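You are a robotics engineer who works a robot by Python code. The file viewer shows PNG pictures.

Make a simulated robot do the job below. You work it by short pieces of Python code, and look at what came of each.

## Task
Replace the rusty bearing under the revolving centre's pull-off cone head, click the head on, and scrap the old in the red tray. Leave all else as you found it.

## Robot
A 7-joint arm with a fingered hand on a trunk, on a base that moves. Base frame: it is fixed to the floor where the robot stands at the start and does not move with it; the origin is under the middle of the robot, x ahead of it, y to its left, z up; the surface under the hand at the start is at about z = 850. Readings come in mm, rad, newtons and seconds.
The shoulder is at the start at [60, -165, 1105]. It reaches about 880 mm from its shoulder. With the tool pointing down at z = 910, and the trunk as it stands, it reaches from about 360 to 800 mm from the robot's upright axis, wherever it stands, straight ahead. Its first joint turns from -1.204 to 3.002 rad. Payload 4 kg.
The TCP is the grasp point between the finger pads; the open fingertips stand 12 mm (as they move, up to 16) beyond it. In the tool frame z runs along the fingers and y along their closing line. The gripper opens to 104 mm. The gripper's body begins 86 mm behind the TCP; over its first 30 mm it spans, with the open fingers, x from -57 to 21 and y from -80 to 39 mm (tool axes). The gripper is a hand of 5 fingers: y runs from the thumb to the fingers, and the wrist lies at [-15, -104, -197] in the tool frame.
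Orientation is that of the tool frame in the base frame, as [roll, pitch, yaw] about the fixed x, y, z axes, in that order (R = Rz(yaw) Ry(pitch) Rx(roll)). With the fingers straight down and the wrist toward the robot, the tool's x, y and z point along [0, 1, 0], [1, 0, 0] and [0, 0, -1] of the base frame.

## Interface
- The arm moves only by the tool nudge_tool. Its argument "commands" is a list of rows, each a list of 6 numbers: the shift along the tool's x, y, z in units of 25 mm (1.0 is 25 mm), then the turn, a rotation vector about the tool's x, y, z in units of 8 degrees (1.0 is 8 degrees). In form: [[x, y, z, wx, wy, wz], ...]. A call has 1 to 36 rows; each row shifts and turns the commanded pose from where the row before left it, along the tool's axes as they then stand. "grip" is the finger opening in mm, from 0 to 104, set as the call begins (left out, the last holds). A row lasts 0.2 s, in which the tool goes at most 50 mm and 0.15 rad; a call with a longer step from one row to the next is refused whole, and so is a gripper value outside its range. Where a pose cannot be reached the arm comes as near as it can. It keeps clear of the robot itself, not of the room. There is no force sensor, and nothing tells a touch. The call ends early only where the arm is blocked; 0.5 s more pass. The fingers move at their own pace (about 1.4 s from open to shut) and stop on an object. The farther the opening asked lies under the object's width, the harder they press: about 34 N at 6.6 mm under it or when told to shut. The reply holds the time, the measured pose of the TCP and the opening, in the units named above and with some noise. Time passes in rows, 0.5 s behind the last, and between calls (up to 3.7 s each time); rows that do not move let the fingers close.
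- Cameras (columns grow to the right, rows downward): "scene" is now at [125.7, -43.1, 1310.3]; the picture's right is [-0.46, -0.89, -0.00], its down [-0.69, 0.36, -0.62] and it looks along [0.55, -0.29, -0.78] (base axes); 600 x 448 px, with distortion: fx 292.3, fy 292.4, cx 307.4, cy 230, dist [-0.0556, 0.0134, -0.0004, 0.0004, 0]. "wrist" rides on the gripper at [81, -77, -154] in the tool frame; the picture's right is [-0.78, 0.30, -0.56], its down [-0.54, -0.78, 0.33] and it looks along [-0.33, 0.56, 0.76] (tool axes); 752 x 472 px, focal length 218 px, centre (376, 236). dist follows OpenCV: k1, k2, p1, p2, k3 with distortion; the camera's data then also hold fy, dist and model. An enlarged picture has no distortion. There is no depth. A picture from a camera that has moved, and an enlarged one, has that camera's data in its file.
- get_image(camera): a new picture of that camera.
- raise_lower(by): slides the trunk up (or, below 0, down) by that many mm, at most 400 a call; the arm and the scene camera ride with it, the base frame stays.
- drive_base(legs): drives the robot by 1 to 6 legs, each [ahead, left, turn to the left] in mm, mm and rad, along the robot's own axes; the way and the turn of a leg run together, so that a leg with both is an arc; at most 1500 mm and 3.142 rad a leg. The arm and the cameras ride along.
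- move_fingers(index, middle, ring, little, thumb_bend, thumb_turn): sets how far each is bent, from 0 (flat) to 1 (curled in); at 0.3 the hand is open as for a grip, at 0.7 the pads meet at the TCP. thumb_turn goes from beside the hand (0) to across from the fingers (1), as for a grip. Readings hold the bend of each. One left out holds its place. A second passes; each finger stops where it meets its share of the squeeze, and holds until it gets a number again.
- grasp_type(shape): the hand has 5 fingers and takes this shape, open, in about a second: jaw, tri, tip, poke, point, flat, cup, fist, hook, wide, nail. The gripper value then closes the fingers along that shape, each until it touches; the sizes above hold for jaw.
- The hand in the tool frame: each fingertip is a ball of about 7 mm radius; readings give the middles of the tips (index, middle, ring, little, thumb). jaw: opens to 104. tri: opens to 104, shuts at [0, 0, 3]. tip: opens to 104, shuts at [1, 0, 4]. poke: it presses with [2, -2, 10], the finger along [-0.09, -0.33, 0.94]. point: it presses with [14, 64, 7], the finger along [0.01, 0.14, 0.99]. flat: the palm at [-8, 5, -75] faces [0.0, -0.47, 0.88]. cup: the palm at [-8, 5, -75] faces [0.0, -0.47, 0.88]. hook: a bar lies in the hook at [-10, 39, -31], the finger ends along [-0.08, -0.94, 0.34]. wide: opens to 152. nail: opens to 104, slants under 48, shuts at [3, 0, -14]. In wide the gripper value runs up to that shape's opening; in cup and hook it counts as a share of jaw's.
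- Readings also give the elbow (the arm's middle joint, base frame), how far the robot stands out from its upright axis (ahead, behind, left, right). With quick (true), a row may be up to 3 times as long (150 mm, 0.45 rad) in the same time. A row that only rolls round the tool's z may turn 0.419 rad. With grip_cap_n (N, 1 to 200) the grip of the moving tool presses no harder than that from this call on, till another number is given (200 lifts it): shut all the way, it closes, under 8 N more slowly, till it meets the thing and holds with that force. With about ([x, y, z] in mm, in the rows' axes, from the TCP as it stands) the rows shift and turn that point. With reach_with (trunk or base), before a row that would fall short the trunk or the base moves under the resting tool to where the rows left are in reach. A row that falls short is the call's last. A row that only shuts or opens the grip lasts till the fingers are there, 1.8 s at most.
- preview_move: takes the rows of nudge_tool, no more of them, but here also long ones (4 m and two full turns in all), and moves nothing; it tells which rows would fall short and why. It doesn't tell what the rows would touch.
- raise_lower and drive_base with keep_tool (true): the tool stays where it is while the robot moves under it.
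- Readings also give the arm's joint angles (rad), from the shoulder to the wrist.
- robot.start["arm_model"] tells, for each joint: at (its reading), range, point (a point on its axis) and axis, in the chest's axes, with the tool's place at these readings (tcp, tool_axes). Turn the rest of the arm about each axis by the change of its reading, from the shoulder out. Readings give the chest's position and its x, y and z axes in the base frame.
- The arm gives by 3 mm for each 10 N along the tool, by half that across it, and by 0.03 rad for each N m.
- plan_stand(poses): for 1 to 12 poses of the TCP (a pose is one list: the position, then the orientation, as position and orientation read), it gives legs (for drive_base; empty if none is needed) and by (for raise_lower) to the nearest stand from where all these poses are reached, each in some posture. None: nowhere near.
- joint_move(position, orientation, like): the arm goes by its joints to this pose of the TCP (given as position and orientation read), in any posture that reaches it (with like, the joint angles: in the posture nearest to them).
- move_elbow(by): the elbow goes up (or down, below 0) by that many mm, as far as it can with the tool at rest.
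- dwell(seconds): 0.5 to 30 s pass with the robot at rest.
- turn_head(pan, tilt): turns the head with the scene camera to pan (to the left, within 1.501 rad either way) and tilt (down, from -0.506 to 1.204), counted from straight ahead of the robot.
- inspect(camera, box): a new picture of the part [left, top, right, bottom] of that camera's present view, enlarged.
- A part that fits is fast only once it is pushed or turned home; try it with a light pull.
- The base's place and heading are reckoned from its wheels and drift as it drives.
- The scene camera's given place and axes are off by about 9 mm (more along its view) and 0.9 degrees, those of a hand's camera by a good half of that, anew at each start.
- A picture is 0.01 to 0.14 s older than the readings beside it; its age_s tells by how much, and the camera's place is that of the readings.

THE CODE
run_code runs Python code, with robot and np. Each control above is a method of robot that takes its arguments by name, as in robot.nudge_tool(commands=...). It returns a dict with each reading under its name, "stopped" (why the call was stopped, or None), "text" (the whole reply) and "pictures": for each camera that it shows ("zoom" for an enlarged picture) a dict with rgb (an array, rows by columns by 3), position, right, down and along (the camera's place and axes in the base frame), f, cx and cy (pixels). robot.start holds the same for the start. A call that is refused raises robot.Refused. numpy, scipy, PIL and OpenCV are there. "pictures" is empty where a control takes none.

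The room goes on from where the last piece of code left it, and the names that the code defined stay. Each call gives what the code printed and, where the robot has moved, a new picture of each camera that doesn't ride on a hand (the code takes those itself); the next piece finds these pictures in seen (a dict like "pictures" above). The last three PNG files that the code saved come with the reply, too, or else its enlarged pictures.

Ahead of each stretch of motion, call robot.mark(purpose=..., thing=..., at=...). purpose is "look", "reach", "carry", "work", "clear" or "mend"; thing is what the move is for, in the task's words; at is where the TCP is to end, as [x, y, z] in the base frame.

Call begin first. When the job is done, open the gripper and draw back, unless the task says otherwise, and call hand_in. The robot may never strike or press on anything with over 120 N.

Request:
begin()

```text
The code runs in /workdir/runs/start0.
time_s: 0.0
position: [409.8, -236.0, 1181.4]
orientation: [-3.141, -0.002, 1.569]
grip_width: 103.6
shape: jaw
bend: [0.3, 0.3, 0.3, 0.3, 0.3, 0.97]
fingertips: [[5.8, 57.4, 2.8], [-11.6, 58.6, 3.5], [-27.6, 59.3, -0.4], [-42.6, 56.6, -19.0], [0.4, -58.9, 1.3]]
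joint angles: [0.061, 2.14, 0.592, 2.054, -1.182, 1.3, -2.389]
elbow: [65.6, -444.6, 1299.1]
trunk travel left (down, up): [-600.0, 310.0]
robot x, y, heading: [-2.1, 0.9, 0.001]
stands out: [485.0, 240.0, 240.0, 530.0]
chest position: [0.6, -2.6, 1105.3]
chest axes: [[1.0, 0.0, -0.0011], [0.0, 1.0, 0.0032], [0.0011, -0.0032, 1.0]]
head pan, tilt: [-0.482, 0.894]
at 0 s; pictures: scene
```

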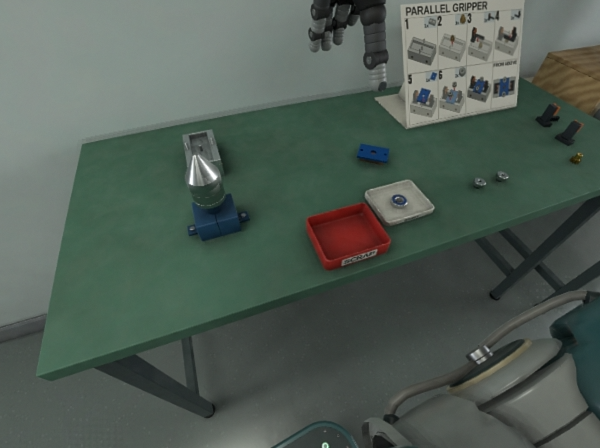

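```python
import numpy as np, json
from PIL import Image
print({k:(v if k not in('pictures',) else None) for k,v in robot.start.items()})
p=robot.start['pictures']['scene']
print({k:v for k,v in p.items() if k!='rgb'})
a=robot.inspect(camera='scene',box=[160,120,280,250])
Image.fromarray(a['pictures']['zoom']['rgb']).save('a.png')
print({k:v for k,v in a['pictures']['zoom'].items() if k!='rgb'},a['pictures']['zoom']['rgb'].shape)
b=robot.inspect(camera='scene',box=[350,165,450,240])
Image.fromarray(b['pictures']['zoom']['rgb']).save('b.png')
c=robot.get_image(camera='wrist')
Image.fromarray(c['pictures']['wrist']['rgb']).save('c.png')
print({k:v for k,v in c['pictures']['wrist'].items() if k!='rgb'})
```

```text
{'stopped': None, 'text': 'time_s: 0.0\nposition: [409.8, -236.0, 1181.4]\norientation: [-3.141, -0.002, 1.569]\ngrip_width: 103.6\nshape: jaw\nbend: [0.3, 0.3, 0.3, 0.3, 0.3, 0.97]\nfingertips: [[5.8, 57.4, 2.8], [-11.6, 58.6, 3.5], [-27.6, 59.3, -0.4], [-42.6, 56.6, -19.0], [0.4, -58.9, 1.3]]\njoint angles: [0.061, 2.14, 0.592, 2.054, -1.182, 1.3, -2.389]\nelbow: [65.6, -444.6, 1299.1]\ntrunk travel left (down, up): [-600.0, 310.0]\nrobot x, y, heading: [-2.1, 0.9, 0.001]\nstands out: [485.0, 240.0, 240.0, 530.0]\nchest position: [0.6, -2.6, 1105.3]\nchest axes: [[1.0, 0.0, -0.0011], [0.0, 1.0, 0.0032], [0.0011, -0.0032, 1.0]]\nhead pan, tilt: [-0.482, 0.894]', 'time_s': 0.0, 'position': [409.8, -236.0, 1181.4], 'orientation': [-3.141, -0.002, 1.569], 'grip_width': 103.6, 'shape': 'jaw', 'bend': [0.3, 0.3, 0.3, 0.3, 0.3, 0.97], 'fingertips': [[5.8, 57.4, 2.8], [-11.6, 58.6, 3.5], [-27.6, 59.3, -0.4], [-42.6, 56.6, -19.0], [0.4, -58.9, 1.3]], 'joint angles': [0.061, 2.14, 0.592, 2.054, -1.182, 1.3, -2.389], 'elbow': [65.6, -444.6, 1299.1], 'trunk travel left (down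, up)': [-600.0, 310.0], 'robot x, y, heading': [-2.1, 0.9, 0.001], 'stands out': [485.0, 240.0, 240.0, 530.0], 'chest position': [0.6, -2.6, 1105.3], 'chest axes': [[1.0, 0.0, -0.0011], [0.0, 1.0, 0.0032], [0.0011, -0.0032, 1.0]], 'head pan, tilt': [-0.482, 0.894], 'pictures': None, 'arm_model': {'at': [0.06056, 2.14047, 0.59219, 2.05478, -1.18194, 1.3001, -2.38866], 'range': [[-1.15192, 2.96706], [-0.40143, 2.56563], [-2.56563, 2.56563], [0.03491, 2.51327], [-2.86234, 2.86234], [-2.00713, 2.00713], [-3.00197, 3.00197]], 'point': [[58.8, -91.5, 0.3], [58.8, -161.5, 0.5], [55.4, -247.2, 55.7], [63.5, -441.1, 194.8], [144.4, -385.7, 230.5], [301.7, -242.3, 275.8], [334.8, -242.5, 231.9]], 'axis': [[0.0, -1.0, 0.0032], [-0.9981, -0.0002, -0.0616], [-0.0333, -0.8403, 0.5411], [-0.6003, 0.4497, 0.6614], [0.7228, 0.659, 0.2079], [-0.5444, 0.7284, -0.416], [0.6034, -0.0044, -0.7974]], 'slides': [False, False, False, False, False, False, False], 'tcp': [406.5, -228.3, 78.7], 'tool_axes': [[0.0011, 1.0, -0.0047], [1.0, -0.0011, 0.002], [0.002, -0.0047, -1.0]]}}
{'position': array([ 125.7,  -43.1, 1310.3]), 'right': array([-0.4638, -0.8859, -0.0023]), 'down': array([-0.6915,  0.3637, -0.6241]), 'along': array([ 0.5537, -0.2879, -0.7814]), 'f': 292.3, 'cx': 307.4, 'cy': 230.0, 'fy': 292.4, 'dist': array([-0.0556,  0.0134, -0.0004,  0.0004,  0.    ]), 'model': 'radial', 'age_s': 0.085}
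{'position': array([ 125.7,  -43.1, 1310.3]), 'right': array([-0.4638, -0.8859, -0.0023]), 'down': array([-0.6915,  0.3637, -0.6241]), 'along': array([ 0.5537, -0.2879, -0.7814]), 'f': 985.7, 'cx': 600.1, 'cy': 378.3, 'age_s': 0.085} (447, 600, 3)
{'position': array([ 330.1, -154.4, 1336.3]), 'right': array([ 0.2947, -0.7778,  0.5552]), 'down': array([-0.778 , -0.5326, -0.3334]), 'along': array([ 0.555 , -0.3337, -0.762 ]), 'f': 217.6, 'cx': 376.0, 'cy': 236.0, 'age_s': 0.076}
at 0 s; pictures: a.png, b.png, c.png
```

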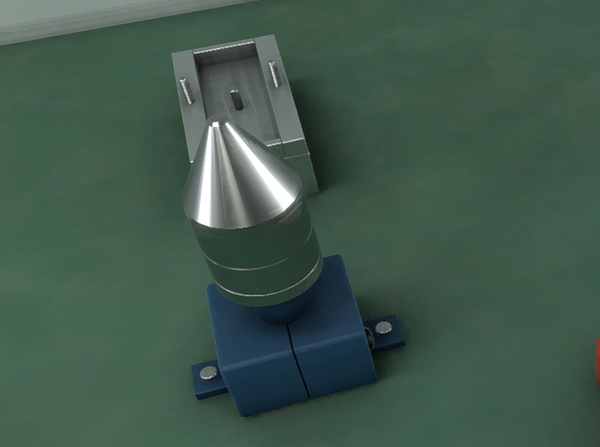

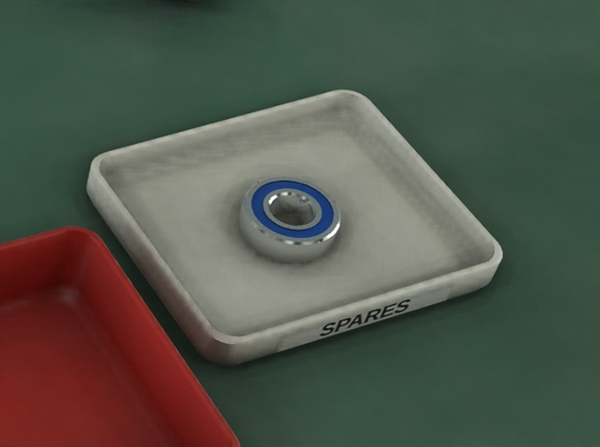

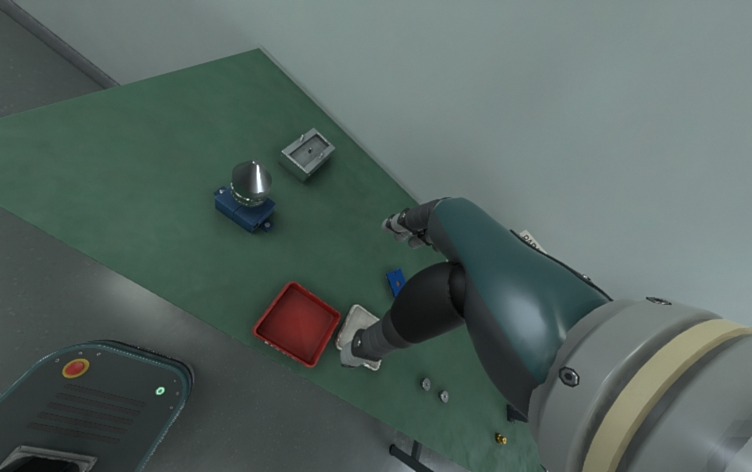

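```python
import cv2
from scipy.spatial.transform import Rotation as Rot
def ray(p,u,v):
    x=(u-p['cx'])/p['f']; y=(v-p['cy'])/p.get('fy',p['f'])
    if 'dist' in p and p['dist'] is not None:
        K=np.array([[p['f'],0,p['cx']],[0,p.get('fy',p['f']),p['cy']],[0,0,1]])
        x,y=cv2.undistortPoints(np.array([[[u,v]]],float),K,np.array(p['dist'],float))[0,0]
    d=np.array(p['along'])+x*np.array(p['right'])+y*np.array(p['down'])
    return np.array(p['position'],float),d/np.linalg.norm(d)
def onz(p,u,v,z):
    o,d=ray(p,u,v); return o+d*(z-o[2])/d[2]
def tri(*rays):
    A=np.zeros((3,3));b=np.zeros(3)
    for o,d in rays:
        M=np.eye(3)-np.outer(d,d);A+=M;b+=M@o
    x=np.linalg.solve(A,b)
    return x,[float(np.linalg.norm(np.cross(x-o,d))) for o,d in rays]
def proj(p,X):
    X=np.atleast_2d(np.array(X,float))-np.array(p['position'])
    z=X@np.array(p['along']);x=X@np.array(p['right'])/z;y=X@np.array(p['down'])/z
    if 'dist' in p and p['dist'] is not None:
        k1,k2,p1,p2,k3=p['dist'];r=x*x+y*y;s=1+k1*r+k2*r*r+k3*r**3
        x,y=x*s+2*p1*x*y+p2*(r+2*x*x),y*s+p1*(r+2*y*y)+2*p2*x*y
    return np.c_[x*p['f']+p['cx'],y*p.get('fy',p['f'])+p['cy']]
def zoom(cam,box,name=None,scale=1):
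    r=robot.inspect(camera=cam,box=[int(b) for b in box]);p=r['pictures']['zoom']
    if name:
        im=Image.fromarray(p['rgb'])
        if scale!=1: im=im.resize((int(im.width*scale),int(im.height*scale)),Image.LANCZOS)
        im.save(name)
    return p
s1=zoom('scene',[160,145,270,245],'a.png',2)
w1=zoom('wrist',[185,145,310,240],'b.png',1.5)
w2=zoom('wrist',[240,270,400,380],'c.png',1.5)
print(s1['rgb'].shape,w1['rgb'].shape,s1['f'],w1['f'])
```

```text
(447, 600, 3) (472, 752, 3) 1284.9 1080.9
at 0 s; pictures: a.png, b.png, c.png
```

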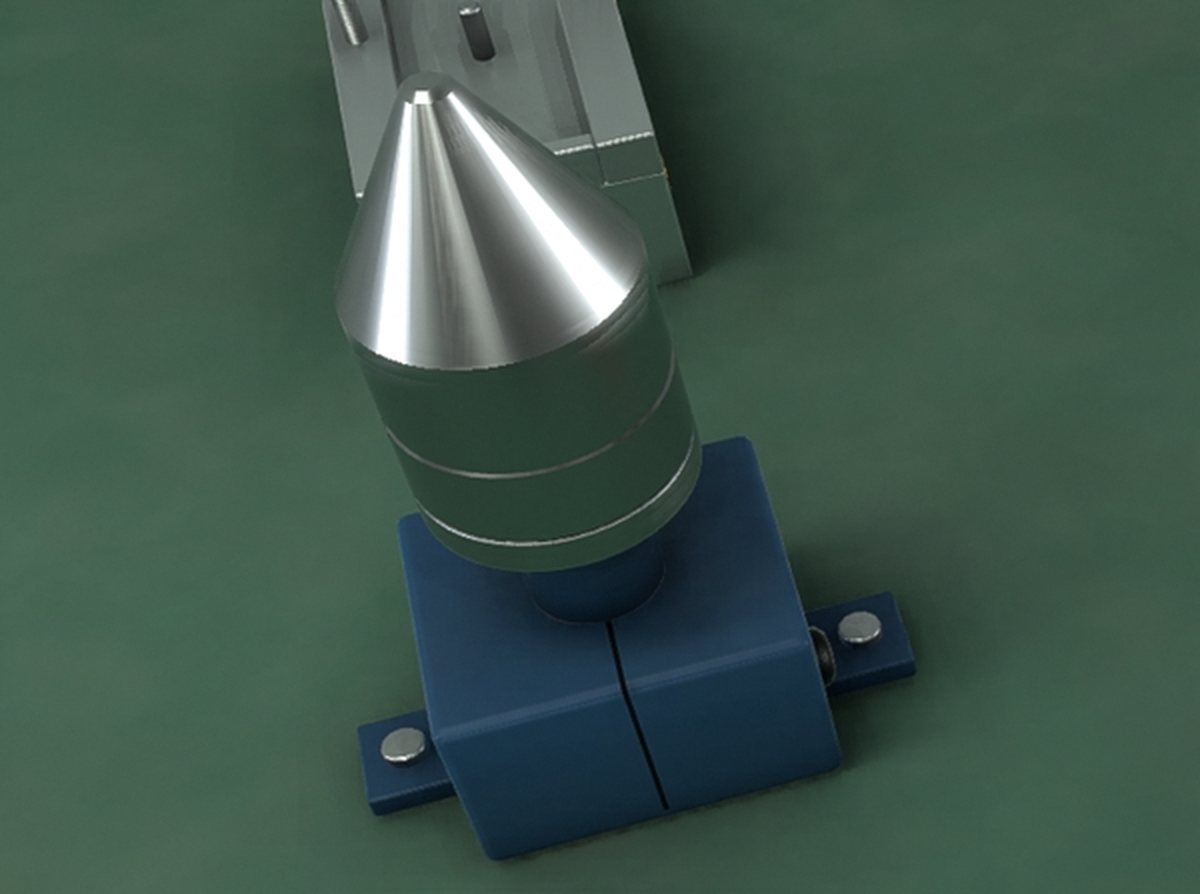

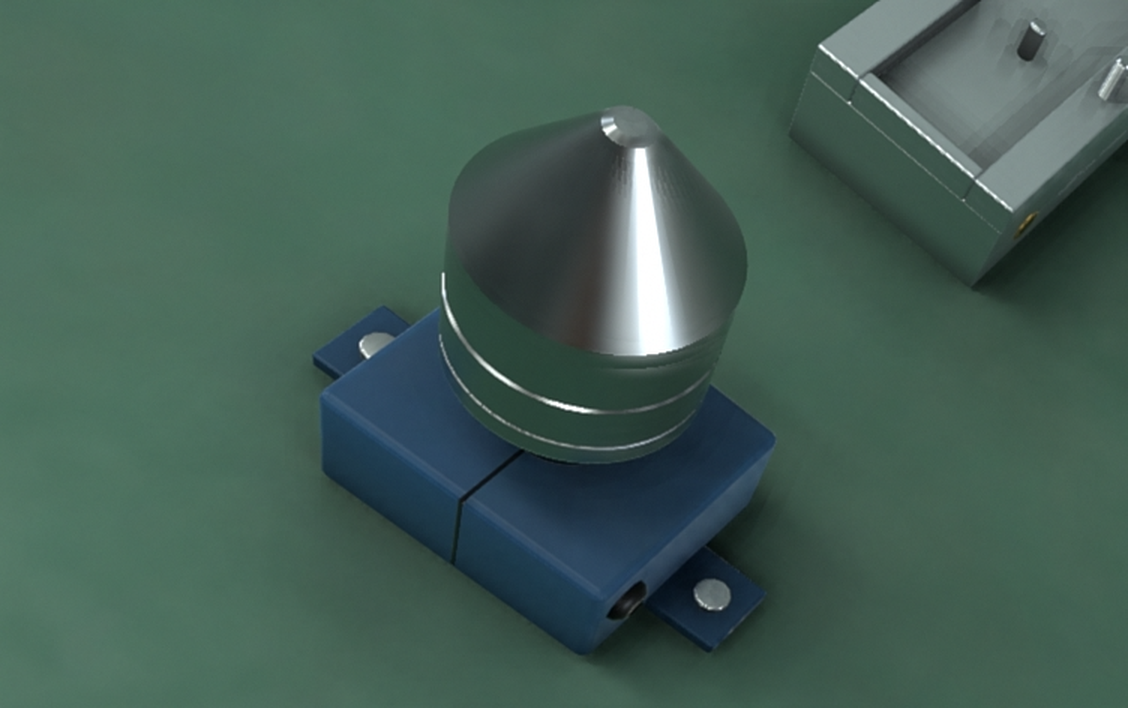

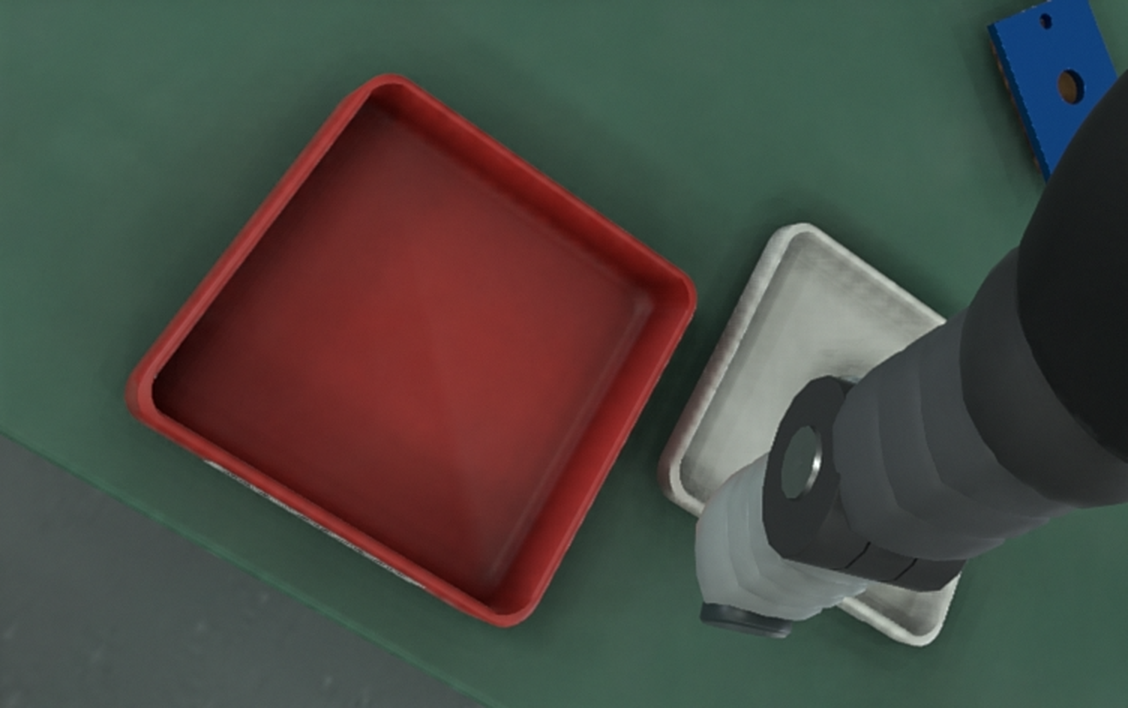

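```python
def T(pa,a,sa,pb,b,sb): return tri(ray(pa,a[0]/sa,a[1]/sa),ray(pb,b[0]/sb,b[1]/sb))
np.set_printoptions(precision=1,suppress=True)
for n,a,b in [('tip',(429,83),(632,124)),('boltL',(403,744),(378,345)),('boltR',(860,626),(712,594)),('slit bottom',(667,808),(454,563)),('slit top',(625,690),(461,501)),('pin',(470,11),(1037,25)),('housing corner',(692,275),(973,285)),('tabR near',(915,672),(711,652))]:
    print(n,*T(s1,a,2,w1,b,1.5))
s2=zoom('scene',[295,165,445,277],'a.png',2)
```

```text
tip [ 546.   -63.2 1026.1] [1.785442930282744, 1.7854429302826458]
boltL [554.3  -9.4 859.7] [2.645010079293109, 2.6450100792931166]
boltR [ 541.2 -113.3  858.6] [2.9282156801154167, 2.9282156801154953]
slit bottom [513.4 -57.2 854.3] [3.041420509484932, 3.041420509484944]
slit top [512.4 -57.5 896. ] [2.790840937818346, 2.790840937818337]
pin [764.6 -89.6 896.3] [2.226870126622924, 2.22687012662291]
housing corner [ 696.3 -118.6  844.8] [3.0607719150408763, 3.0607719150409074]
tabR near [ 529.5 -121.5  849.6] [3.270323624232769, 3.27032362423287]
at 0 s; pictures: a.png
```

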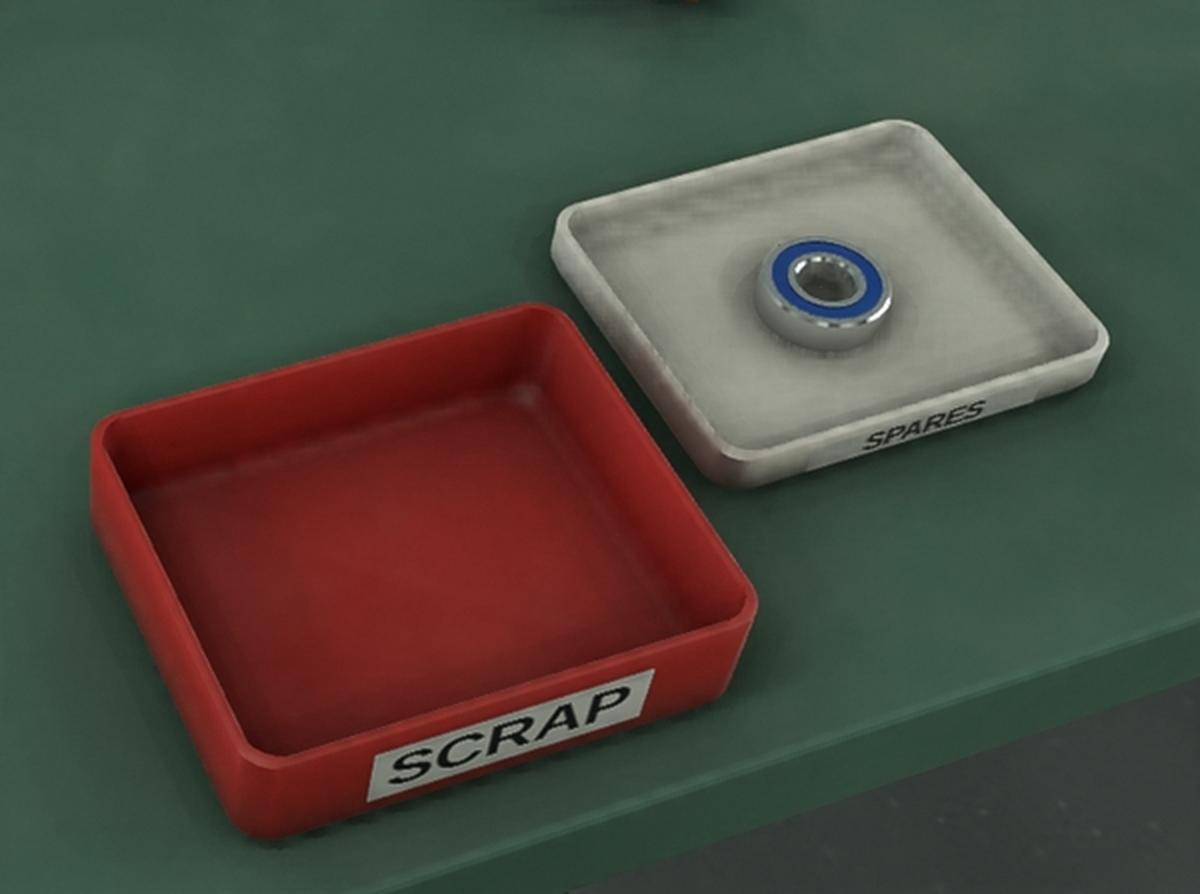

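```python
from scipy.optimize import least_squares
for n,a,b in [('red FL',(103,422),(388,77)),('red FR',(547,306),(694,293)),('red NR',(755,606),(511,624)),('red NL',(256,764),(138,396)),('white FL',(562,213),(802,226))]:
    print(n,*T(s2,a,2,w2,b,1.5))
def fitring(obs,c0,fixxy=None):
    # obs: list of (p,scale,pts)
    def res(v):
        cx,cy,z,r=v; out=[]
        for p,s,pts in obs:
            for u,w in pts:
                X=onz(p,u/s,w/s,z); out.append(np.hypot(X[0]-cx,X[1]-cy)-r)
        if fixxy is not None: out+= [5*(cx-fixxy[0]),5*(cy-fixxy[1])]
        return out
    r=least_squares(res,c0);return r.x,np.abs(r.fun).max()
cone_s=[(338,300),(360,345),(410,365),(470,369),(540,356),(600,323),(640,275)]
cone_w=[(449,225),(475,281),(530,325),(600,352),(660,354),(720,328),(746,270)]
r1_s=[(388,432),(420,463),(490,477),(560,466),(620,440),(660,403),(675,360)]
r1_w=[(443,285),(460,337),(510,385),(590,411),(660,405),(700,382)]
r2_s=[(420,507),(460,535),(520,544),(590,533),(650,505),(690,460)]
r2_w=[(442,345),(470,398),(530,437),(590,449),(660,437)]
bot_s=[(440,540),(480,563),(540,571),(600,560),(660,528),(697,480)]
bot_w=[(470,415),(520,449),(590,463),(650,452),(690,425)]
for n,a,b in[('cone',cone_s,cone_w),('r1',r1_s,r1_w),('r2',r2_s,r2_w),('bot',bot_s,bot_w)]:
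    print(n,fitring([(s1,2,a),(w1,1.5,b)],[546,-63,960,28]))
    print('  s',fitring([(s1,2,a)],[546,-63,960,28],fixxy=[547,-61.5]),' w',fitring([(w1,1.5,b)],[546,-63,960,28],fixxy=[545,-65]))
for z in (858,862,866): print(z,onz(s2,826/2,279/2,z),np.linalg.norm(onz(s2,762/2,270/2,z)-onz(s2,892/2,290/2,z)))
```

```text
red FL [ 450.6 -215.9  887.1] [2.454996178929182, 2.454996178929317]
red FR [ 434.2 -336.4  885.1] [3.39928669850401, 3.3992866985040253]
red NR [ 331.1 -320.3  889.8] [2.495509804348666, 2.4955098043486146]
red NL [ 349.  -200.3  885.8] [2.6087641795291336, 2.6087641795291807]
white FL [ 476.6 -374.6  864.8] [3.6688820416385157, 3.6688820416385783]
cone (array([545.7, -63. , 986.7,  30.5]), np.float64(2.611405261540284))
  s (array([547. , -61.4, 984.9,  29.3]), np.float64(0.7993098471655209))  w (array([545. , -65. , 983.3,  28.7]), np.float64(0.5151297623939755))
r1 (array([546.9, -62.3, 958.9,  31. ]), np.float64(3.3198519439357987))
  s (array([547. , -61.4, 957.7,  29.6]), np.float64(1.365498554933442))  w (array([545. , -65. , 956.2,  28.9]), np.float64(0.36924800354250564))
r2 (array([547.5, -62.8, 941.1,  32.6]), np.float64(2.60522831436187))
  s (array([547. , -61.4, 940. ,  30.8]), np.float64(0.9741358133742821))  w (array([545. , -65. , 936.9,  29. ]), np.float64(0.4160726550958067))
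bot (array([544.9, -61.9, 936.7,  32.8]), np.float64(2.9590610061145526))
  s (array([547. , -61.4, 931.3,  29.7]), np.float64(1.4788042023923111))  w (array([545. , -65. , 928.2,  28.5]), np.float64(0.4667770390251711))
858 [ 427.8 -424.8  858. ] 34.91107648340552
862 [ 425.2 -421.4  862. ] 34.60233382160222
866 [ 422.5 -418.1  866. ] 34.29359115979893
at 0 s; pictures: none, as the robot has not moved
```

```python
def Rof(r): return Rot.from_euler('xyz',r['orientation']).as_matrix()
def mosaic(cam,box,Z=4):
    # stitched enlarged view of box with a common pinhole model
    full=robot.get_image(camera=cam); P=full['pictures'][cam]; H,W=P['rgb'].shape[:2]
    tw,th=W/Z,H/Z; f=P['f']*Z
    l,t,r,b=box
    ow,oh=int((r-l)*Z),int((b-t)*Z); cx=(P['cx']-l)*Z; cy=(P['cy']-t)*Z
    out=np.zeros((oh,ow,3),np.uint8); poses=[(full['position'],full['orientation'])]; cams=[P]
    nx=max(1,int(np.ceil((r-l)/(tw*0.9))));ny=max(1,int(np.ceil((b-t)/(th*0.9))))
    for x in np.linspace(l,max(l,r-tw),nx):
        for y in np.linspace(t,max(t,b-th),ny):
            x=min(x,W-tw);y=min(y,H-th)
            q=robot.inspect(camera=cam,box=[int(x),int(y),int(x+tw),int(y+th)]);p=q['pictures']['zoom'];cams.append(p)
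            if 'position' in q: poses.append((q['position'],q['orientation']))
            s=f/p['f'];M=np.array([[s,0,cx-s*p['cx']],[0,s,cy-s*p['cy']]])
            w=cv2.warpAffine(p['rgb'],M,(ow,oh),flags=cv2.INTER_CUBIC);m=cv2.warpAffine(np.full(p['rgb'].shape[:2],255,np.uint8),M,(ow,oh))
            m=cv2.erode(m,np.ones((5,5),np.uint8))==255
            out[m]=w[m]
    d={k:np.mean([c[k] for c in cams],0) for k in('position','right','down','along')}
    d.update(rgb=out,f=f,cx=cx,cy=cy,cam=cam,tcp=np.mean([p[0] for p in poses],0),R=Rot.from_euler('xyz',[p[1] for p in poses]).mean().as_matrix(),spread=np.std([c['position'] for c in cams],0))
    return d
V={}
V['w0']=mosaic('wrist',[120,30,560,460],4)
V['s0']=mosaic('scene',[20,0,600,400],4)
print(V['w0']['spread'],V['w0']['tcp'],V['s0']['spread'])
Image.fromarray(V['w0']['rgb']).save('a.png')
z=zoom('scene',[180,165,240,215],'b.png',2)
def rows_to(p0,R0,p1,R1,n):
    # straight line + slerp, as tool-frame rows
    rv=Rot.from_matrix(R0.T@R1).as_rotvec(); out=[]
    for i in range(n):
        Ri=R0@Rot.from_rotvec(rv*i/n).as_matrix()
        out.append(list(Ri.T@(np.array(p1)-p0)/n/25)+list(np.degrees(rv/n)/8))
    return out
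def Rdown(yaw_deg): return Rot.from_euler('xyz',[np.pi,0,np.pi/2+np.radians(yaw_deg)]).as_matrix()
p0=np.array(robot.start['position']);R0=Rof(robot.start)
for yaw in (60,90):
    rows=rows_to(p0,R0,[546,-63,1060],Rdown(yaw),8)+rows_to(np.array([546,-63,1060.]),Rdown(yaw),[546,-63,940],Rdown(yaw),3)+rows_to(np.array([546,-63,940.]),Rdown(yaw),[425,-421,860],Rdown(yaw),8)
    print(yaw,robot.preview_move(commands=rows)['text'])
```

```text
Traceback (most recent call last):
  File "code5", line 24, in <module>
    V['w0']=mosaic('wrist',[120,30,560,460],4)
            ~~~~~~^^^^^^^^^^^^^^^^^^^^^^^^^^^^
  File "code5", line 9, in mosaic
    out=np.zeros((oh,ow,3),np.uint8); poses=[(full['position'],full['orientation'])]; cams=[P]
                                              ~~~~^^^^^^^^^^^^
KeyError: 'position'
at 0 s; pictures: none, as the robot has not moved
```

```python
q=robot.get_image(camera='wrist');print({k:v for k,v in q.items() if k!='pictures'})
def mosaic(cam,box,Z=4):
    full=robot.get_image(camera=cam); P=full['pictures'][cam]; H,W=P['rgb'].shape[:2]
    tw,th=W/Z,H/Z; f=P['f']*Z
    l,t,r,b=box
    ow,oh=int((r-l)*Z),int((b-t)*Z); cx=(P['cx']-l)*Z; cy=(P['cy']-t)*Z
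    out=np.zeros((oh,ow,3),np.uint8); cams=[P]
    nx=1 if r-l<=tw else 1+int(np.ceil((r-l-tw)/(tw*0.9)));ny=1 if b-t<=th else 1+int(np.ceil((b-t-th)/(th*0.9)))
    for x in np.linspace(l,max(l,r-tw),nx):
        for y in np.linspace(t,max(t,b-th),ny):
            x=max(0,min(x,W-tw));y=max(0,min(y,H-th))
            q=robot.inspect(camera=cam,box=[int(x),int(y),int(x+tw),int(y+th)]);p=q['pictures']['zoom'];cams.append(p)
            s=f/p['f'];M=np.array([[s,0,cx-s*p['cx']],[0,s,cy-s*p['cy']]])
            w=cv2.warpAffine(p['rgb'],M,(ow,oh),flags=cv2.INTER_CUBIC);m=cv2.warpAffine(np.full(p['rgb'].shape[:2],255,np.uint8),M,(ow,oh))
            m=cv2.erode(m,np.ones((5,5),np.uint8))==255
            out[m]=w[m]
    d={k:np.mean([c[k] for c in cams],0) for k in('position','right','down','along')}
    d.update(rgb=out,f=f,cx=cx,cy=cy,cam=cam,spread=np.std([c['position'] for c in cams],0))
    return d
V={}
V['w0']=mosaic('wrist',[120,30,560,460],4)
V['s0']=mosaic('scene',[20,0,600,400],4)
print(V['w0']['spread'],V['w0']['position'],V['s0']['spread'])
Image.fromarray(V['w0']['rgb']).save('a.png')
z=zoom('scene',[180,165,240,215],'b.png',2)
def rows_to(p0,R0,p1,R1,n):
    rv=Rot.from_matrix(R0.T@R1).as_rotvec(); out=[]
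    for i in range(n):
        Ri=R0@Rot.from_rotvec(rv*i/n).as_matrix()
        out.append([float(x) for x in list(Ri.T@(np.array(p1)-p0)/n/25)+list(np.degrees(rv/n)/8)])
    return out
def Rdown(yaw_deg): return Rot.from_euler('xyz',[np.pi,0,np.pi/2+np.radians(yaw_deg)]).as_matrix()
p0=np.array(robot.start['position']);R0=Rof(robot.start)
for yaw in (60,90):
    rows=rows_to(p0,R0,[546,-63,1060],Rdown(yaw),8)+rows_to(np.array([546,-63,1060.]),Rdown(yaw),[546,-63,940],Rdown(yaw),3)+rows_to(np.array([546,-63,940.]),Rdown(yaw),[425,-421,860],Rdown(yaw),8)
    print(yaw,robot.preview_move(commands=rows)['text'])
```

```text
{'stopped': None, 'text': 'taken', 'taken': ''}
[0. 0. 0.] [ 330.1 -154.4 1336.3] [0. 0. 0.]
60 would fall short: row 7, 8, 12, 13, 14, 15, 16, 17, 18, 19 (row 7: joint 1, 7 at its end (1 is at the shoulder); short by 19.0 mm and 0.087 rad; another posture of the arm reaches the last pose; with reach_with the robot looks for a place from which the rows are in reach)
fingertips at the last pose, as now bent (base frame): [[448.0, -367.0, 858.0], [463.0, -374.0, 857.0], [478.0, -383.0, 861.0], [490.0, -392.0, 880.0], [394.0, -471.0, 859.0]]
90 would fall short: row 5, 6, 7, 8, 9, 10, 11, 12, 13, 14, 15, 16, 17, 18, 19 (row 5: joint 1, 7 at its end (1 is at the shoulder); short by 30.0 mm and 0.192 rad; another posture of the arm reaches the last pose; with reach_with the robot looks for a place from which the rows are in reach)
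fingertips at the last pose, as now bent (base frame): [[418.0, -362.0, 858.0], [435.0, -361.0, 857.0], [452.0, -361.0, 861.0], [466.0, -363.0, 880.0], [424.0, -479.0, 859.0]]
at 0 s; pictures: scene, a.png, b.png
```

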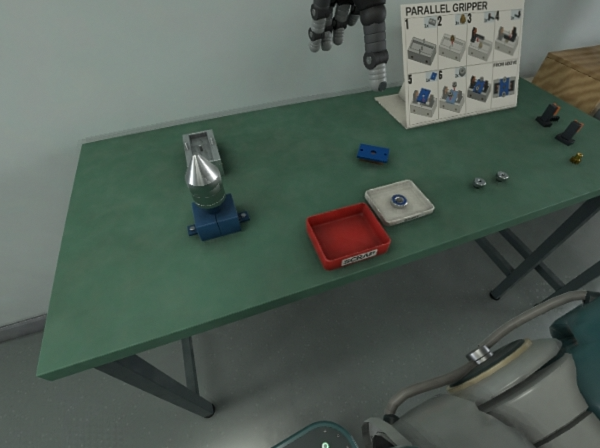

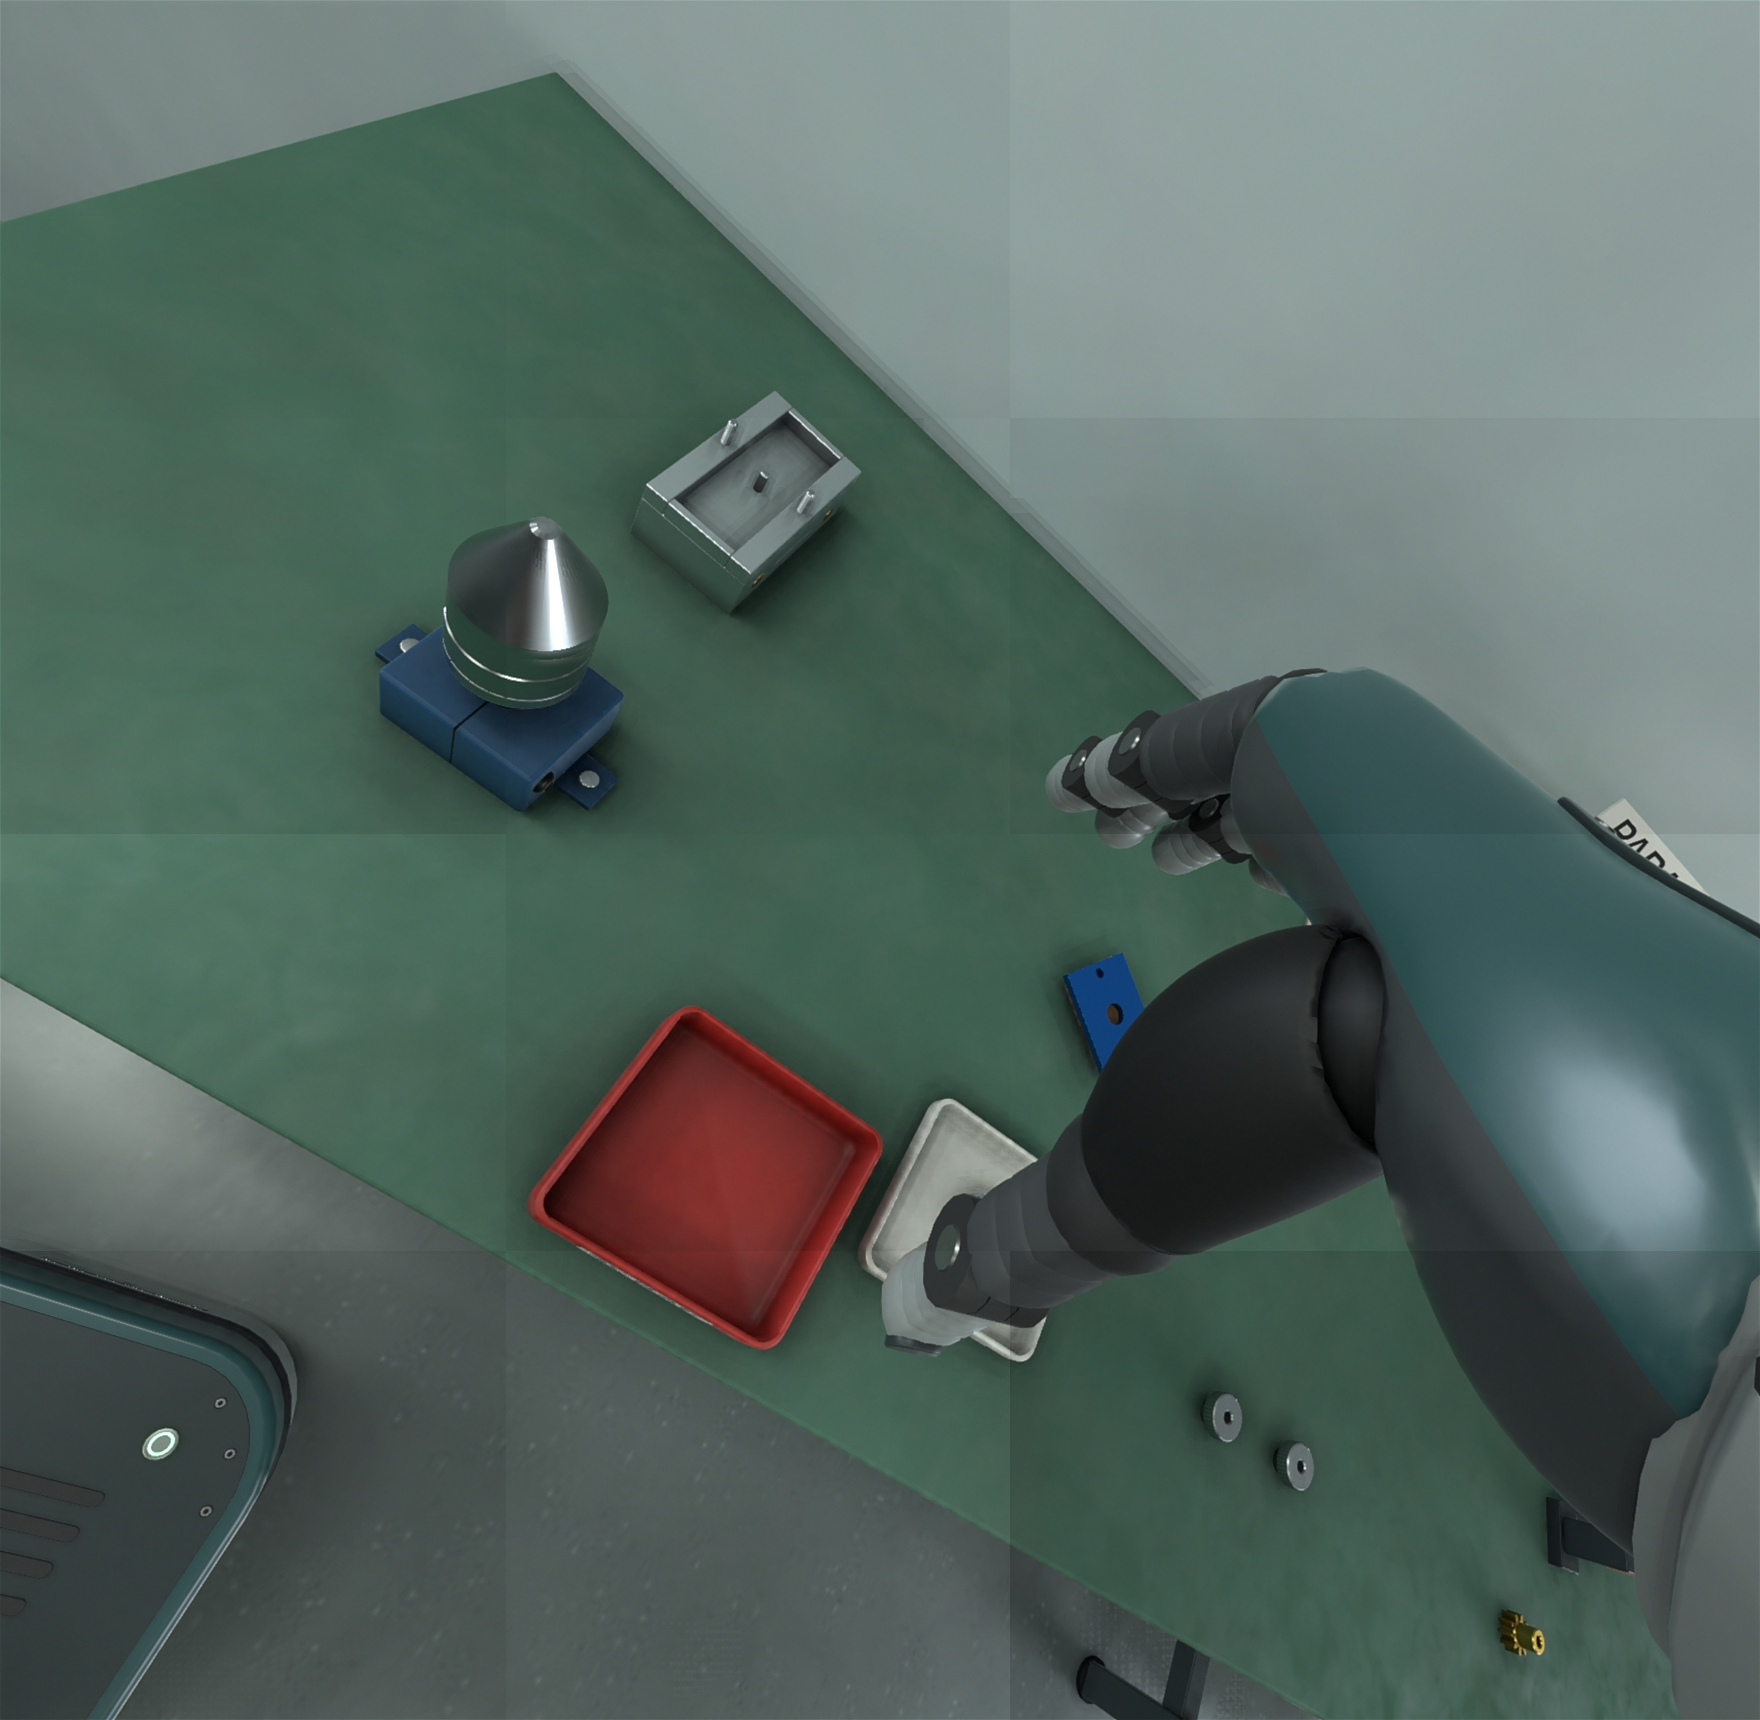

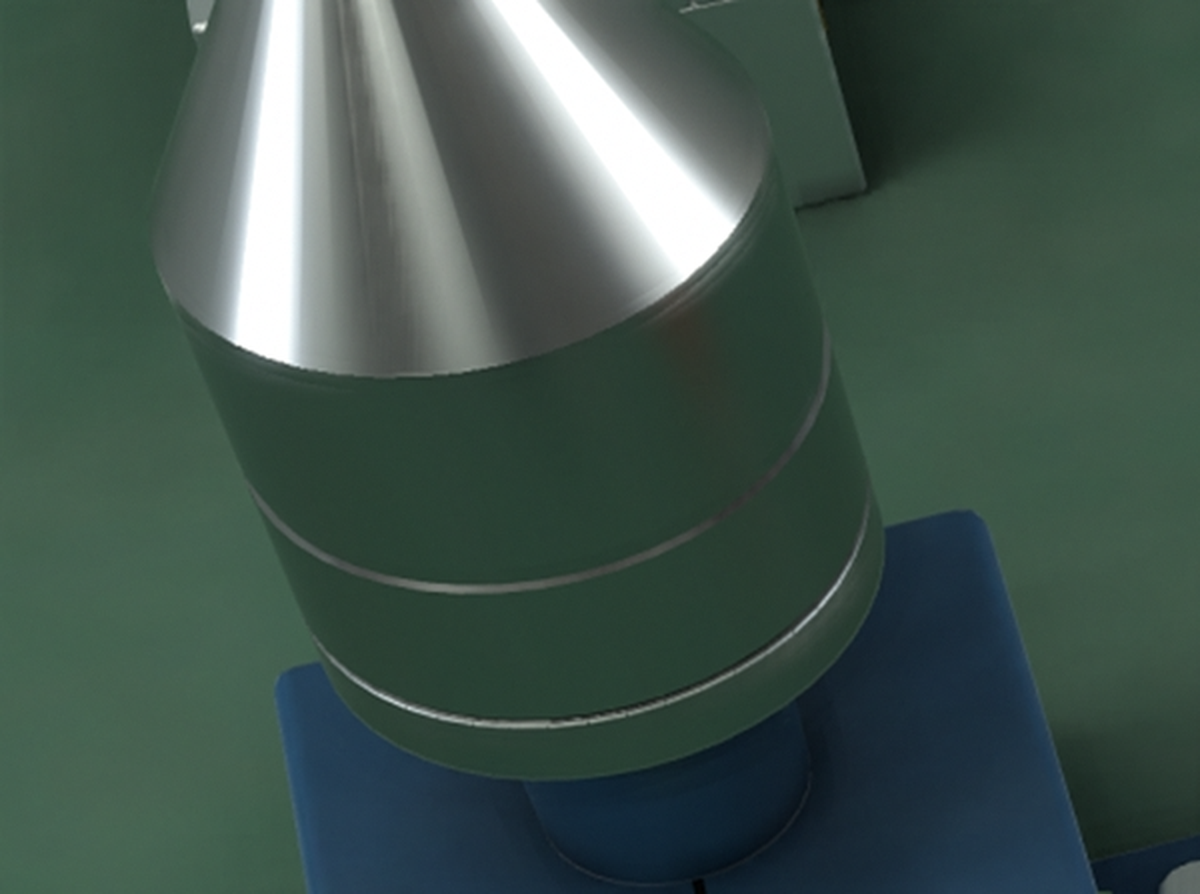

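```python
for yaw in (0,20,35,45):
    rows=rows_to(p0,R0,[546,-63,1060],Rdown(yaw),8)+rows_to(np.array([546,-63,1060.]),Rdown(yaw),[546,-63,940],Rdown(yaw),3)+rows_to(np.array([546,-63,940.]),Rdown(yaw),[425,-421,860],Rdown(yaw),8)
    print(yaw,robot.preview_move(commands=rows)['text'].split('\n')[0])
AM=robot.start['arm_model']
def fk(q,chest=np.array([0.6,-2.6,1105.3])):
    R=np.eye(3);t=np.zeros(3);pts=[]
    for i in range(7):
        a=np.array(AM['axis'][i]);a=a/np.linalg.norm(a);p=np.array(AM['point'][i])
        pts.append(R@p+t+chest)
        Ri=Rot.from_rotvec(a*(q[i]-AM['at'][i])).as_matrix()
        t=t+R@(p-Ri@p);R=R@Ri
    return R@np.array(AM['tcp'])+t+chest,R@np.array(AM['tool_axes']).T,pts
lo,hi=np.array(AM['range']).T
def ik(p,R,q0,chest=np.array([0.6,-2.6,1105.3]),w=0.5):
    def res(q):
        x,Rq,_=fk(q,chest); return np.r_[x-p,300*Rot.from_matrix(R.T@Rq).as_rotvec(),w*(q-q0)]
    r=least_squares(res,np.clip(q0,lo+1e-3,hi-1e-3),bounds=(lo,hi));return r.x,np.linalg.norm(r.fun[:6])
q0=np.array(AM['at'])
np.set_printoptions(precision=2,suppress=True)
for dz in (0,150,280):
  for yaw in (0,30,60,90):
    ch=np.array([0.6,-2.6,1105.3+dz])
    for P in ([546,-63,1060],[546,-63,945],[425,-421,860]):
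        q,e=ik(np.array(P),Rdown(yaw),q0,ch);print(dz,yaw,P,q,round(e,1),fk(q,ch)[2][3].round())
```

```text
0 every row is in reach
20 would fall short: row 18, 19 (row 18: joint 7 at its end (1 is at the shoulder); short by 44.0 mm and 0.0 rad; another posture of the arm reaches the last pose; with reach_with the robot looks for a place from which the rows are in reach)
35 would fall short: row 15, 16, 17, 18, 19 (row 15: joint 7 at its end (1 is at the shoulder); short by 10.0 mm and 0.0 rad; another posture of the arm reaches the last pose; with reach_with the robot looks for a place from which the rows are in reach)
45 would fall short: row 13, 14, 15, 16, 17, 18, 19 (row 13: joint 1, 7 at its end (1 is at the shoulder); short by 13.0 mm and 0.017 rad; another posture of the arm reaches the last pose; with reach_with the robot looks for a place from which the rows are in reach)
0 0 [546, -63, 1060] [-0.71  2.57  0.96  1.89 -1.54  1.05 -1.89] 0.0 [ 261. -335. 1321.]
0 0 [546, -63, 945] [-0.93  2.57  0.9   1.99 -1.89  0.96 -1.63] 0.0 [ 302. -336. 1272.]
0 0 [425, -421, 860] [-0.58  1.18  0.67  2.04 -1.97  1.13 -2.91] 0.0 [   9. -484. 1001.]
0 30 [546, -63, 1060] [-0.66  2.51  0.82  1.84 -1.19  0.73 -2.66] 0.0 [ 243. -352. 1322.]
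0 30 [546, -63, 945] [-0.83  2.53  0.72  1.94 -1.59  0.52 -2.35] 0.0 [ 281. -348. 1288.]
0 30 [425, -421, 860] [-1.15  1.44  1.    2.09 -1.88  0.86 -3.  ] 88.6 [  38. -503. 1086.]
0 60 [546, -63, 1060] [-1.15  2.34  1.48  1.84 -1.37  1.05 -3.  ] 51.5 [ 288. -395. 1207.]
0 60 [546, -63, 945] [-1.15  2.34  1.13  1.91 -1.48  0.71 -3.  ] 41.7 [ 291. -394. 1201.]
0 60 [425, -421, 860] [-0.61  2.41 -0.51  1.62 -2.61 -0.91 -2.26] 0.0 [ 214. -398. 1299.]
0 90 [546, -63, 1060] [-1.15  2.37  1.48  2.03 -1.48  0.99 -3.  ] 172.3 [ 296. -386. 1210.]
0 90 [546, -63, 945] [-0.81  2.57  0.52  2.1  -1.75  0.06 -3.  ] 141.0 [ 281. -340. 1295.]
0 90 [425, -421, 860] [-0.77  2.44 -0.39  1.42 -2.82 -1.22 -2.49] 0.0 [ 250. -389. 1276.]
150 0 [546, -63, 1060] [-1.02  2.57  0.9   2.   -2.    0.96 -1.56] 0.0 [ 316. -336. 1400.]
150 0 [546, -63, 945] [-1.15  2.57  0.72  2.   -2.33  0.81 -1.31] 33.0 [ 332. -338. 1362.]
150 0 [425, -421, 860] [-0.58  1.29  0.16  1.86 -2.2   0.62 -2.73] 0.0 [  25. -492. 1169.]
150 30 [546, -63, 1060] [-0.93  2.52  0.73  1.94 -1.77  0.51 -2.23] 0.0 [ 295. -351. 1415.]
150 30 [546, -63, 945] [-1.15  2.57  0.65  1.91 -2.32  0.41 -1.78] 9.4 [ 332. -339. 1361.]
150 30 [425, -421, 860] [-0.91  2.1  -0.23  1.67 -2.18 -0.37 -2.47] 0.0 [ 204. -459. 1346.]
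150 60 [546, -63, 1060] [-1.15  2.37  1.02  1.91 -1.51  0.6  -3.  ] 37.8 [ 297. -388. 1351.]
150 60 [546, -63, 945] [-1.15  2.57  0.61  1.83 -1.52  0.15 -3.  ] 25.0 [ 332. -339. 1360.]
150 60 [425, -421, 860] [-1.09  2.25 -0.21  1.45 -2.5  -0.78 -2.46] 0.0 [ 255. -431. 1336.]
150 90 [546, -63, 1060] [-0.88  2.57  0.5   2.07 -1.81  0.02 -3.  ] 130.6 [ 294. -341. 1428.]
150 90 [546, -63, 945] [-1.15  2.57  0.47  1.66 -2.86 -0.5  -2.08] 62.7 [ 331. -341. 1358.]
150 90 [425, -421, 860] [-1.15  2.29 -0.11  1.32 -2.86 -1.   -2.57] 13.8 [ 270. -422. 1329.]
280 0 [546, -63, 1060] [-1.15  2.57  0.69  2.01 -2.37  0.77 -1.28] 41.7 [ 332. -338. 1491.]
280 0 [546, -63, 945] [-1.15  2.57  0.47  2.   -2.66  0.59 -1.02] 120.7 [ 331. -341. 1488.]
280 0 [425, -421, 860] [-1.15  2.04 -0.09  1.67 -1.24 -0.31 -3.  ] 78.0 [ 206. -468. 1430.]
280 30 [546, -63, 1060] [-1.15  2.57  0.61  1.91 -2.41  0.39 -1.7 ] 19.2 [ 332. -339. 1490.]
280 30 [546, -63, 945] [-1.15  2.57  0.35  1.8  -1.15 -0.09 -3.  ] 120.1 [ 331. -343. 1487.]
280 30 [425, -421, 860] [ 1.17  1.24 -2.21  1.35 -2.86 -0.26 -2.09] 0.0 [ 170. -481. 1328.]
280 60 [546, -63, 1060] [-1.15  2.57  0.58  1.83 -1.53  0.11 -3.  ] 28.4 [ 332. -340. 1490.]
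280 60 [546, -63, 945] [-1.15  2.57  0.39  1.85 -1.75 -0.08 -2.84] 105.9 [ 331. -343. 1487.]
280 60 [425, -421, 860] [-1.15  2.    0.    1.56 -2.75 -0.47 -2.46] 90.0 [ 198. -472. 1427.]
280 90 [546, -63, 1060] [-1.15  2.57  0.46  1.68 -2.86 -0.47 -2.09] 63.6 [ 331. -342. 1488.]
280 90 [546, -63, 945] [-1.15  2.57  0.39  1.77 -2.86 -0.33 -2.16] 122.2 [ 331. -343. 1487.]
280 90 [425, -421, 860] [-1.15  2.18 -0.09  1.52 -2.86 -0.67 -2.7 ] 110.7 [ 243. -444. 1447.]
at 0 s; pictures: scene
```

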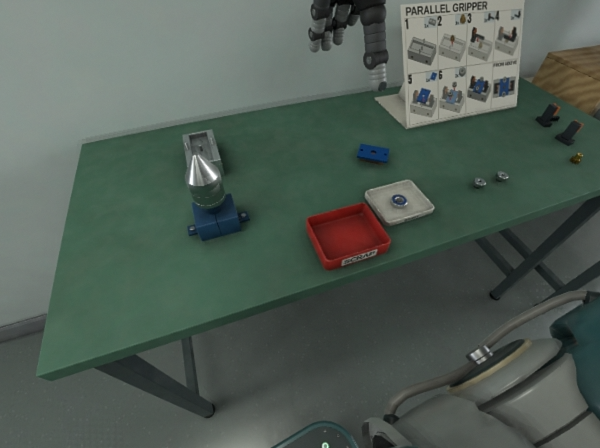

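```python
from scipy.interpolate import PchipInterpolator
from scipy.spatial.transform import Slerp
CMD={'p':np.array(robot.start['position']),'R':Rof(robot.start)}
def plan(wps,R1=None,step=38,start=None,n=None,rot_end=0.85,blend=25):
    p0,R0=(CMD['p'],CMD['R']) if start is None else start
    R1=R0 if R1 is None else R1
    P=np.array([p0]+[np.array(w,float) for w in wps])
    # polyline with rounded corners
    pts=[P[0]]
    for i in range(1,len(P)-1):
        a=P[i]-P[i-1];b=P[i+1]-P[i];la,lb=np.linalg.norm(a),np.linalg.norm(b)
        A=P[i]-a/la*min(blend,la/2);B=P[i]+b/lb*min(blend,lb/2)
        for t in np.linspace(0,1,12): pts.append((1-t)**2*A+2*t*(1-t)*P[i]+t*t*B)
    pts.append(P[-1]);pts=np.array(pts)
    s=np.r_[0,np.cumsum(np.linalg.norm(np.diff(pts,axis=0),axis=1)+1e-9)];L=s[-1]
    rv=Rot.from_matrix(R0.T@R1).as_rotvec();ang=np.linalg.norm(rv)
    if n is None: n=max(1,int(np.ceil(max(L/step,ang/0.11/rot_end)))+(2 if L>60 else 0))
    w=np.ones(n)
    if n>=4: w[0]=w[-1]=0.35;w[1]=w[-2]=0.75
    u=np.r_[0,np.cumsum(w)/w.sum()]
    X=np.array([np.interp(u*L,s,pts[:,k]) for k in range(3)]).T
    Rs=[R0@Rot.from_rotvec(rv*min(1,t/rot_end)).as_matrix() for t in u]
    rows=[[float(x) for x in list(Rs[i].T@(X[i+1]-X[i])/25)+list(np.degrees(Rot.from_matrix(Rs[i].T@Rs[i+1]).as_rotvec())/8)] for i in range(n)]
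    return rows,P[-1],R1
LOG=[]
def show(r):
    global LAST
    LAST=r;LOG.append({k:v for k,v in r.items() if k!='pictures'})
    e=np.degrees(Rot.from_matrix(Rof(r)@CMD['R'].T).as_rotvec())
    print('t',r['time_s'],'stopped',r['stopped'],'pos',r['position'],'err',np.array(r['position'])-CMD['p'],'rot err',e,'grip',r['grip_width'])
    print(' tips',r['fingertips'],'bend',r['bend']);print(' q',r['joint angles'],'chest',r['chest position'])
    extra=[l for l in r['text'].split('\n') if l.split(':')[0] not in r]
    if extra: print(extra)
def go(wps,R1=None,pre=0,post=0,grip=None,cap=None,**kw):
    rows,p,R=plan(wps,R1,**kw); rows=[[0]*6]*pre+rows+[[0]*6]*post
    k={}
    if grip is not None:k['grip']=grip
    if cap is not None:k['grip_cap_n']=cap
    r=robot.nudge_tool(commands=rows,**k);CMD['p'],CMD['R']=p,R;show(r);return r
def prev(segs):
    st=(CMD['p'],CMD['R']);rows=[]
    for wps,R1 in segs:
        r,p,R=plan(wps,R1,start=st,step=150);rows+=r;st=(p,R)
    return len(rows),robot.preview_move(commands=rows)['text'].split('\n')[0]
for yaw in (-30,-15,0,15,30):
    print(yaw,prev([([[546,-63,1070],[546,-63,945]],Rdown(yaw)),([[546,-63,1040],[590,-215,1040],[590,-215,880]],None),([[590,-215,1000],[425,-421,950],[425,-421,860]],Rdown(min(yaw,0)))]))
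```

```text
-30 (19, 'would fall short: row 6, 7, 8, 9 (row 6: joint 1, 2 at its end (1 is at the shoulder); short by 39.0 mm and 0.07 rad; another posture of the arm reaches the last pose; with reach_with the robot looks for a place from which the rows are in reach)')
-15 (16, 'every row is in reach')
0 (16, 'every row is in reach')
15 (16, 'every row is in reach')
30 (21, 'every row is in reach')
at 0 s; pictures: scene
```

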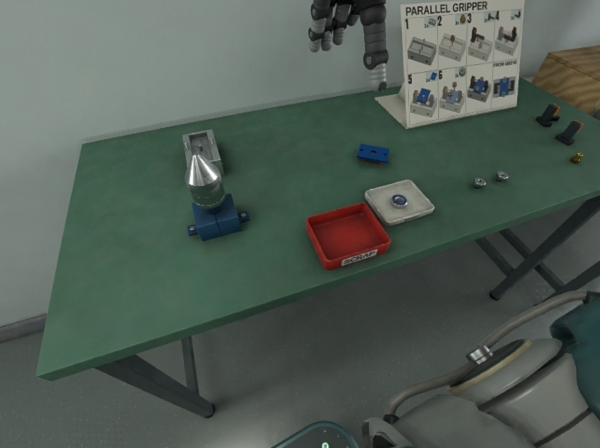

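```python
robot.mark(purpose='reach',thing='cone head',at=[547,-61,971])
r=robot.grasp_type(shape='tri');show(r)
r=go([[547,-61,1085],[547,-61,1040]],Rdown(30),blend=40)
def snap(name,cam,box,Z=4,save=None):
    d=mosaic(cam,box,Z);d['read']={k:v for k,v in LAST.items() if k!='pictures'};d['cmd']=(CMD['p'].copy(),CMD['R'].copy());V[name]=d
    if save: Image.fromarray(d['rgb']).save(save)
    return d
V['w0']['read']=V['s0']['read']={k:v for k,v in robot.start.items() if k!='pictures'}
V['w0']['cmd']=V['s0']['cmd']=(np.array(robot.start['position']),Rof(robot.start))
Image.fromarray(r['pictures']['wrist']['rgb']).save('a.png') if 'wrist' in r['pictures'] else None
d=snap('w1','wrist',[180,90,560,460],4,'b.png')
print(d['position'])
```

```text
t 0.9 stopped None pos [409.7, -236.2, 1181.4] err [-0.1 -0.2  0. ] rot err [0.11 0.11 0.  ] grip 102.0
 tips [[9.2, 58.0, 2.6], [-8.4, 59.3, 4.2], [-25.2, -7.2, -51.6], [-37.1, -7.7, -56.4], [0.4, -58.9, 1.3]] bend [0.31, 0.3, 0.93, 0.92, 0.3, 0.97]
 q [0.061, 2.14, 0.592, 2.054, -1.182, 1.3, -2.389] chest [0.5, -2.6, 1105.3]
t 4.1 stopped None pos [545.9, -59.3, 1041.4] err [-1.1  1.7  1.4] rot err [ 0.03 -0.29  0.03] grip 102.0
 tips [[9.2, 58.0, 2.6], [-8.4, 59.3, 4.2], [-24.8, -8.0, -54.8], [-36.6, -8.0, -62.0], [-0.2, -60.6, 2.0]] bend [0.31, 0.3, 0.95, 0.96, 0.3, 0.97]
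 q [-0.766, 2.464, 0.942, 1.874, -1.363, 0.787, -2.55] chest [4.2, -2.7, 1104.9]
[ 435.6  -26.8 1195.9]
at 4 s; pictures: scene, b.png
```

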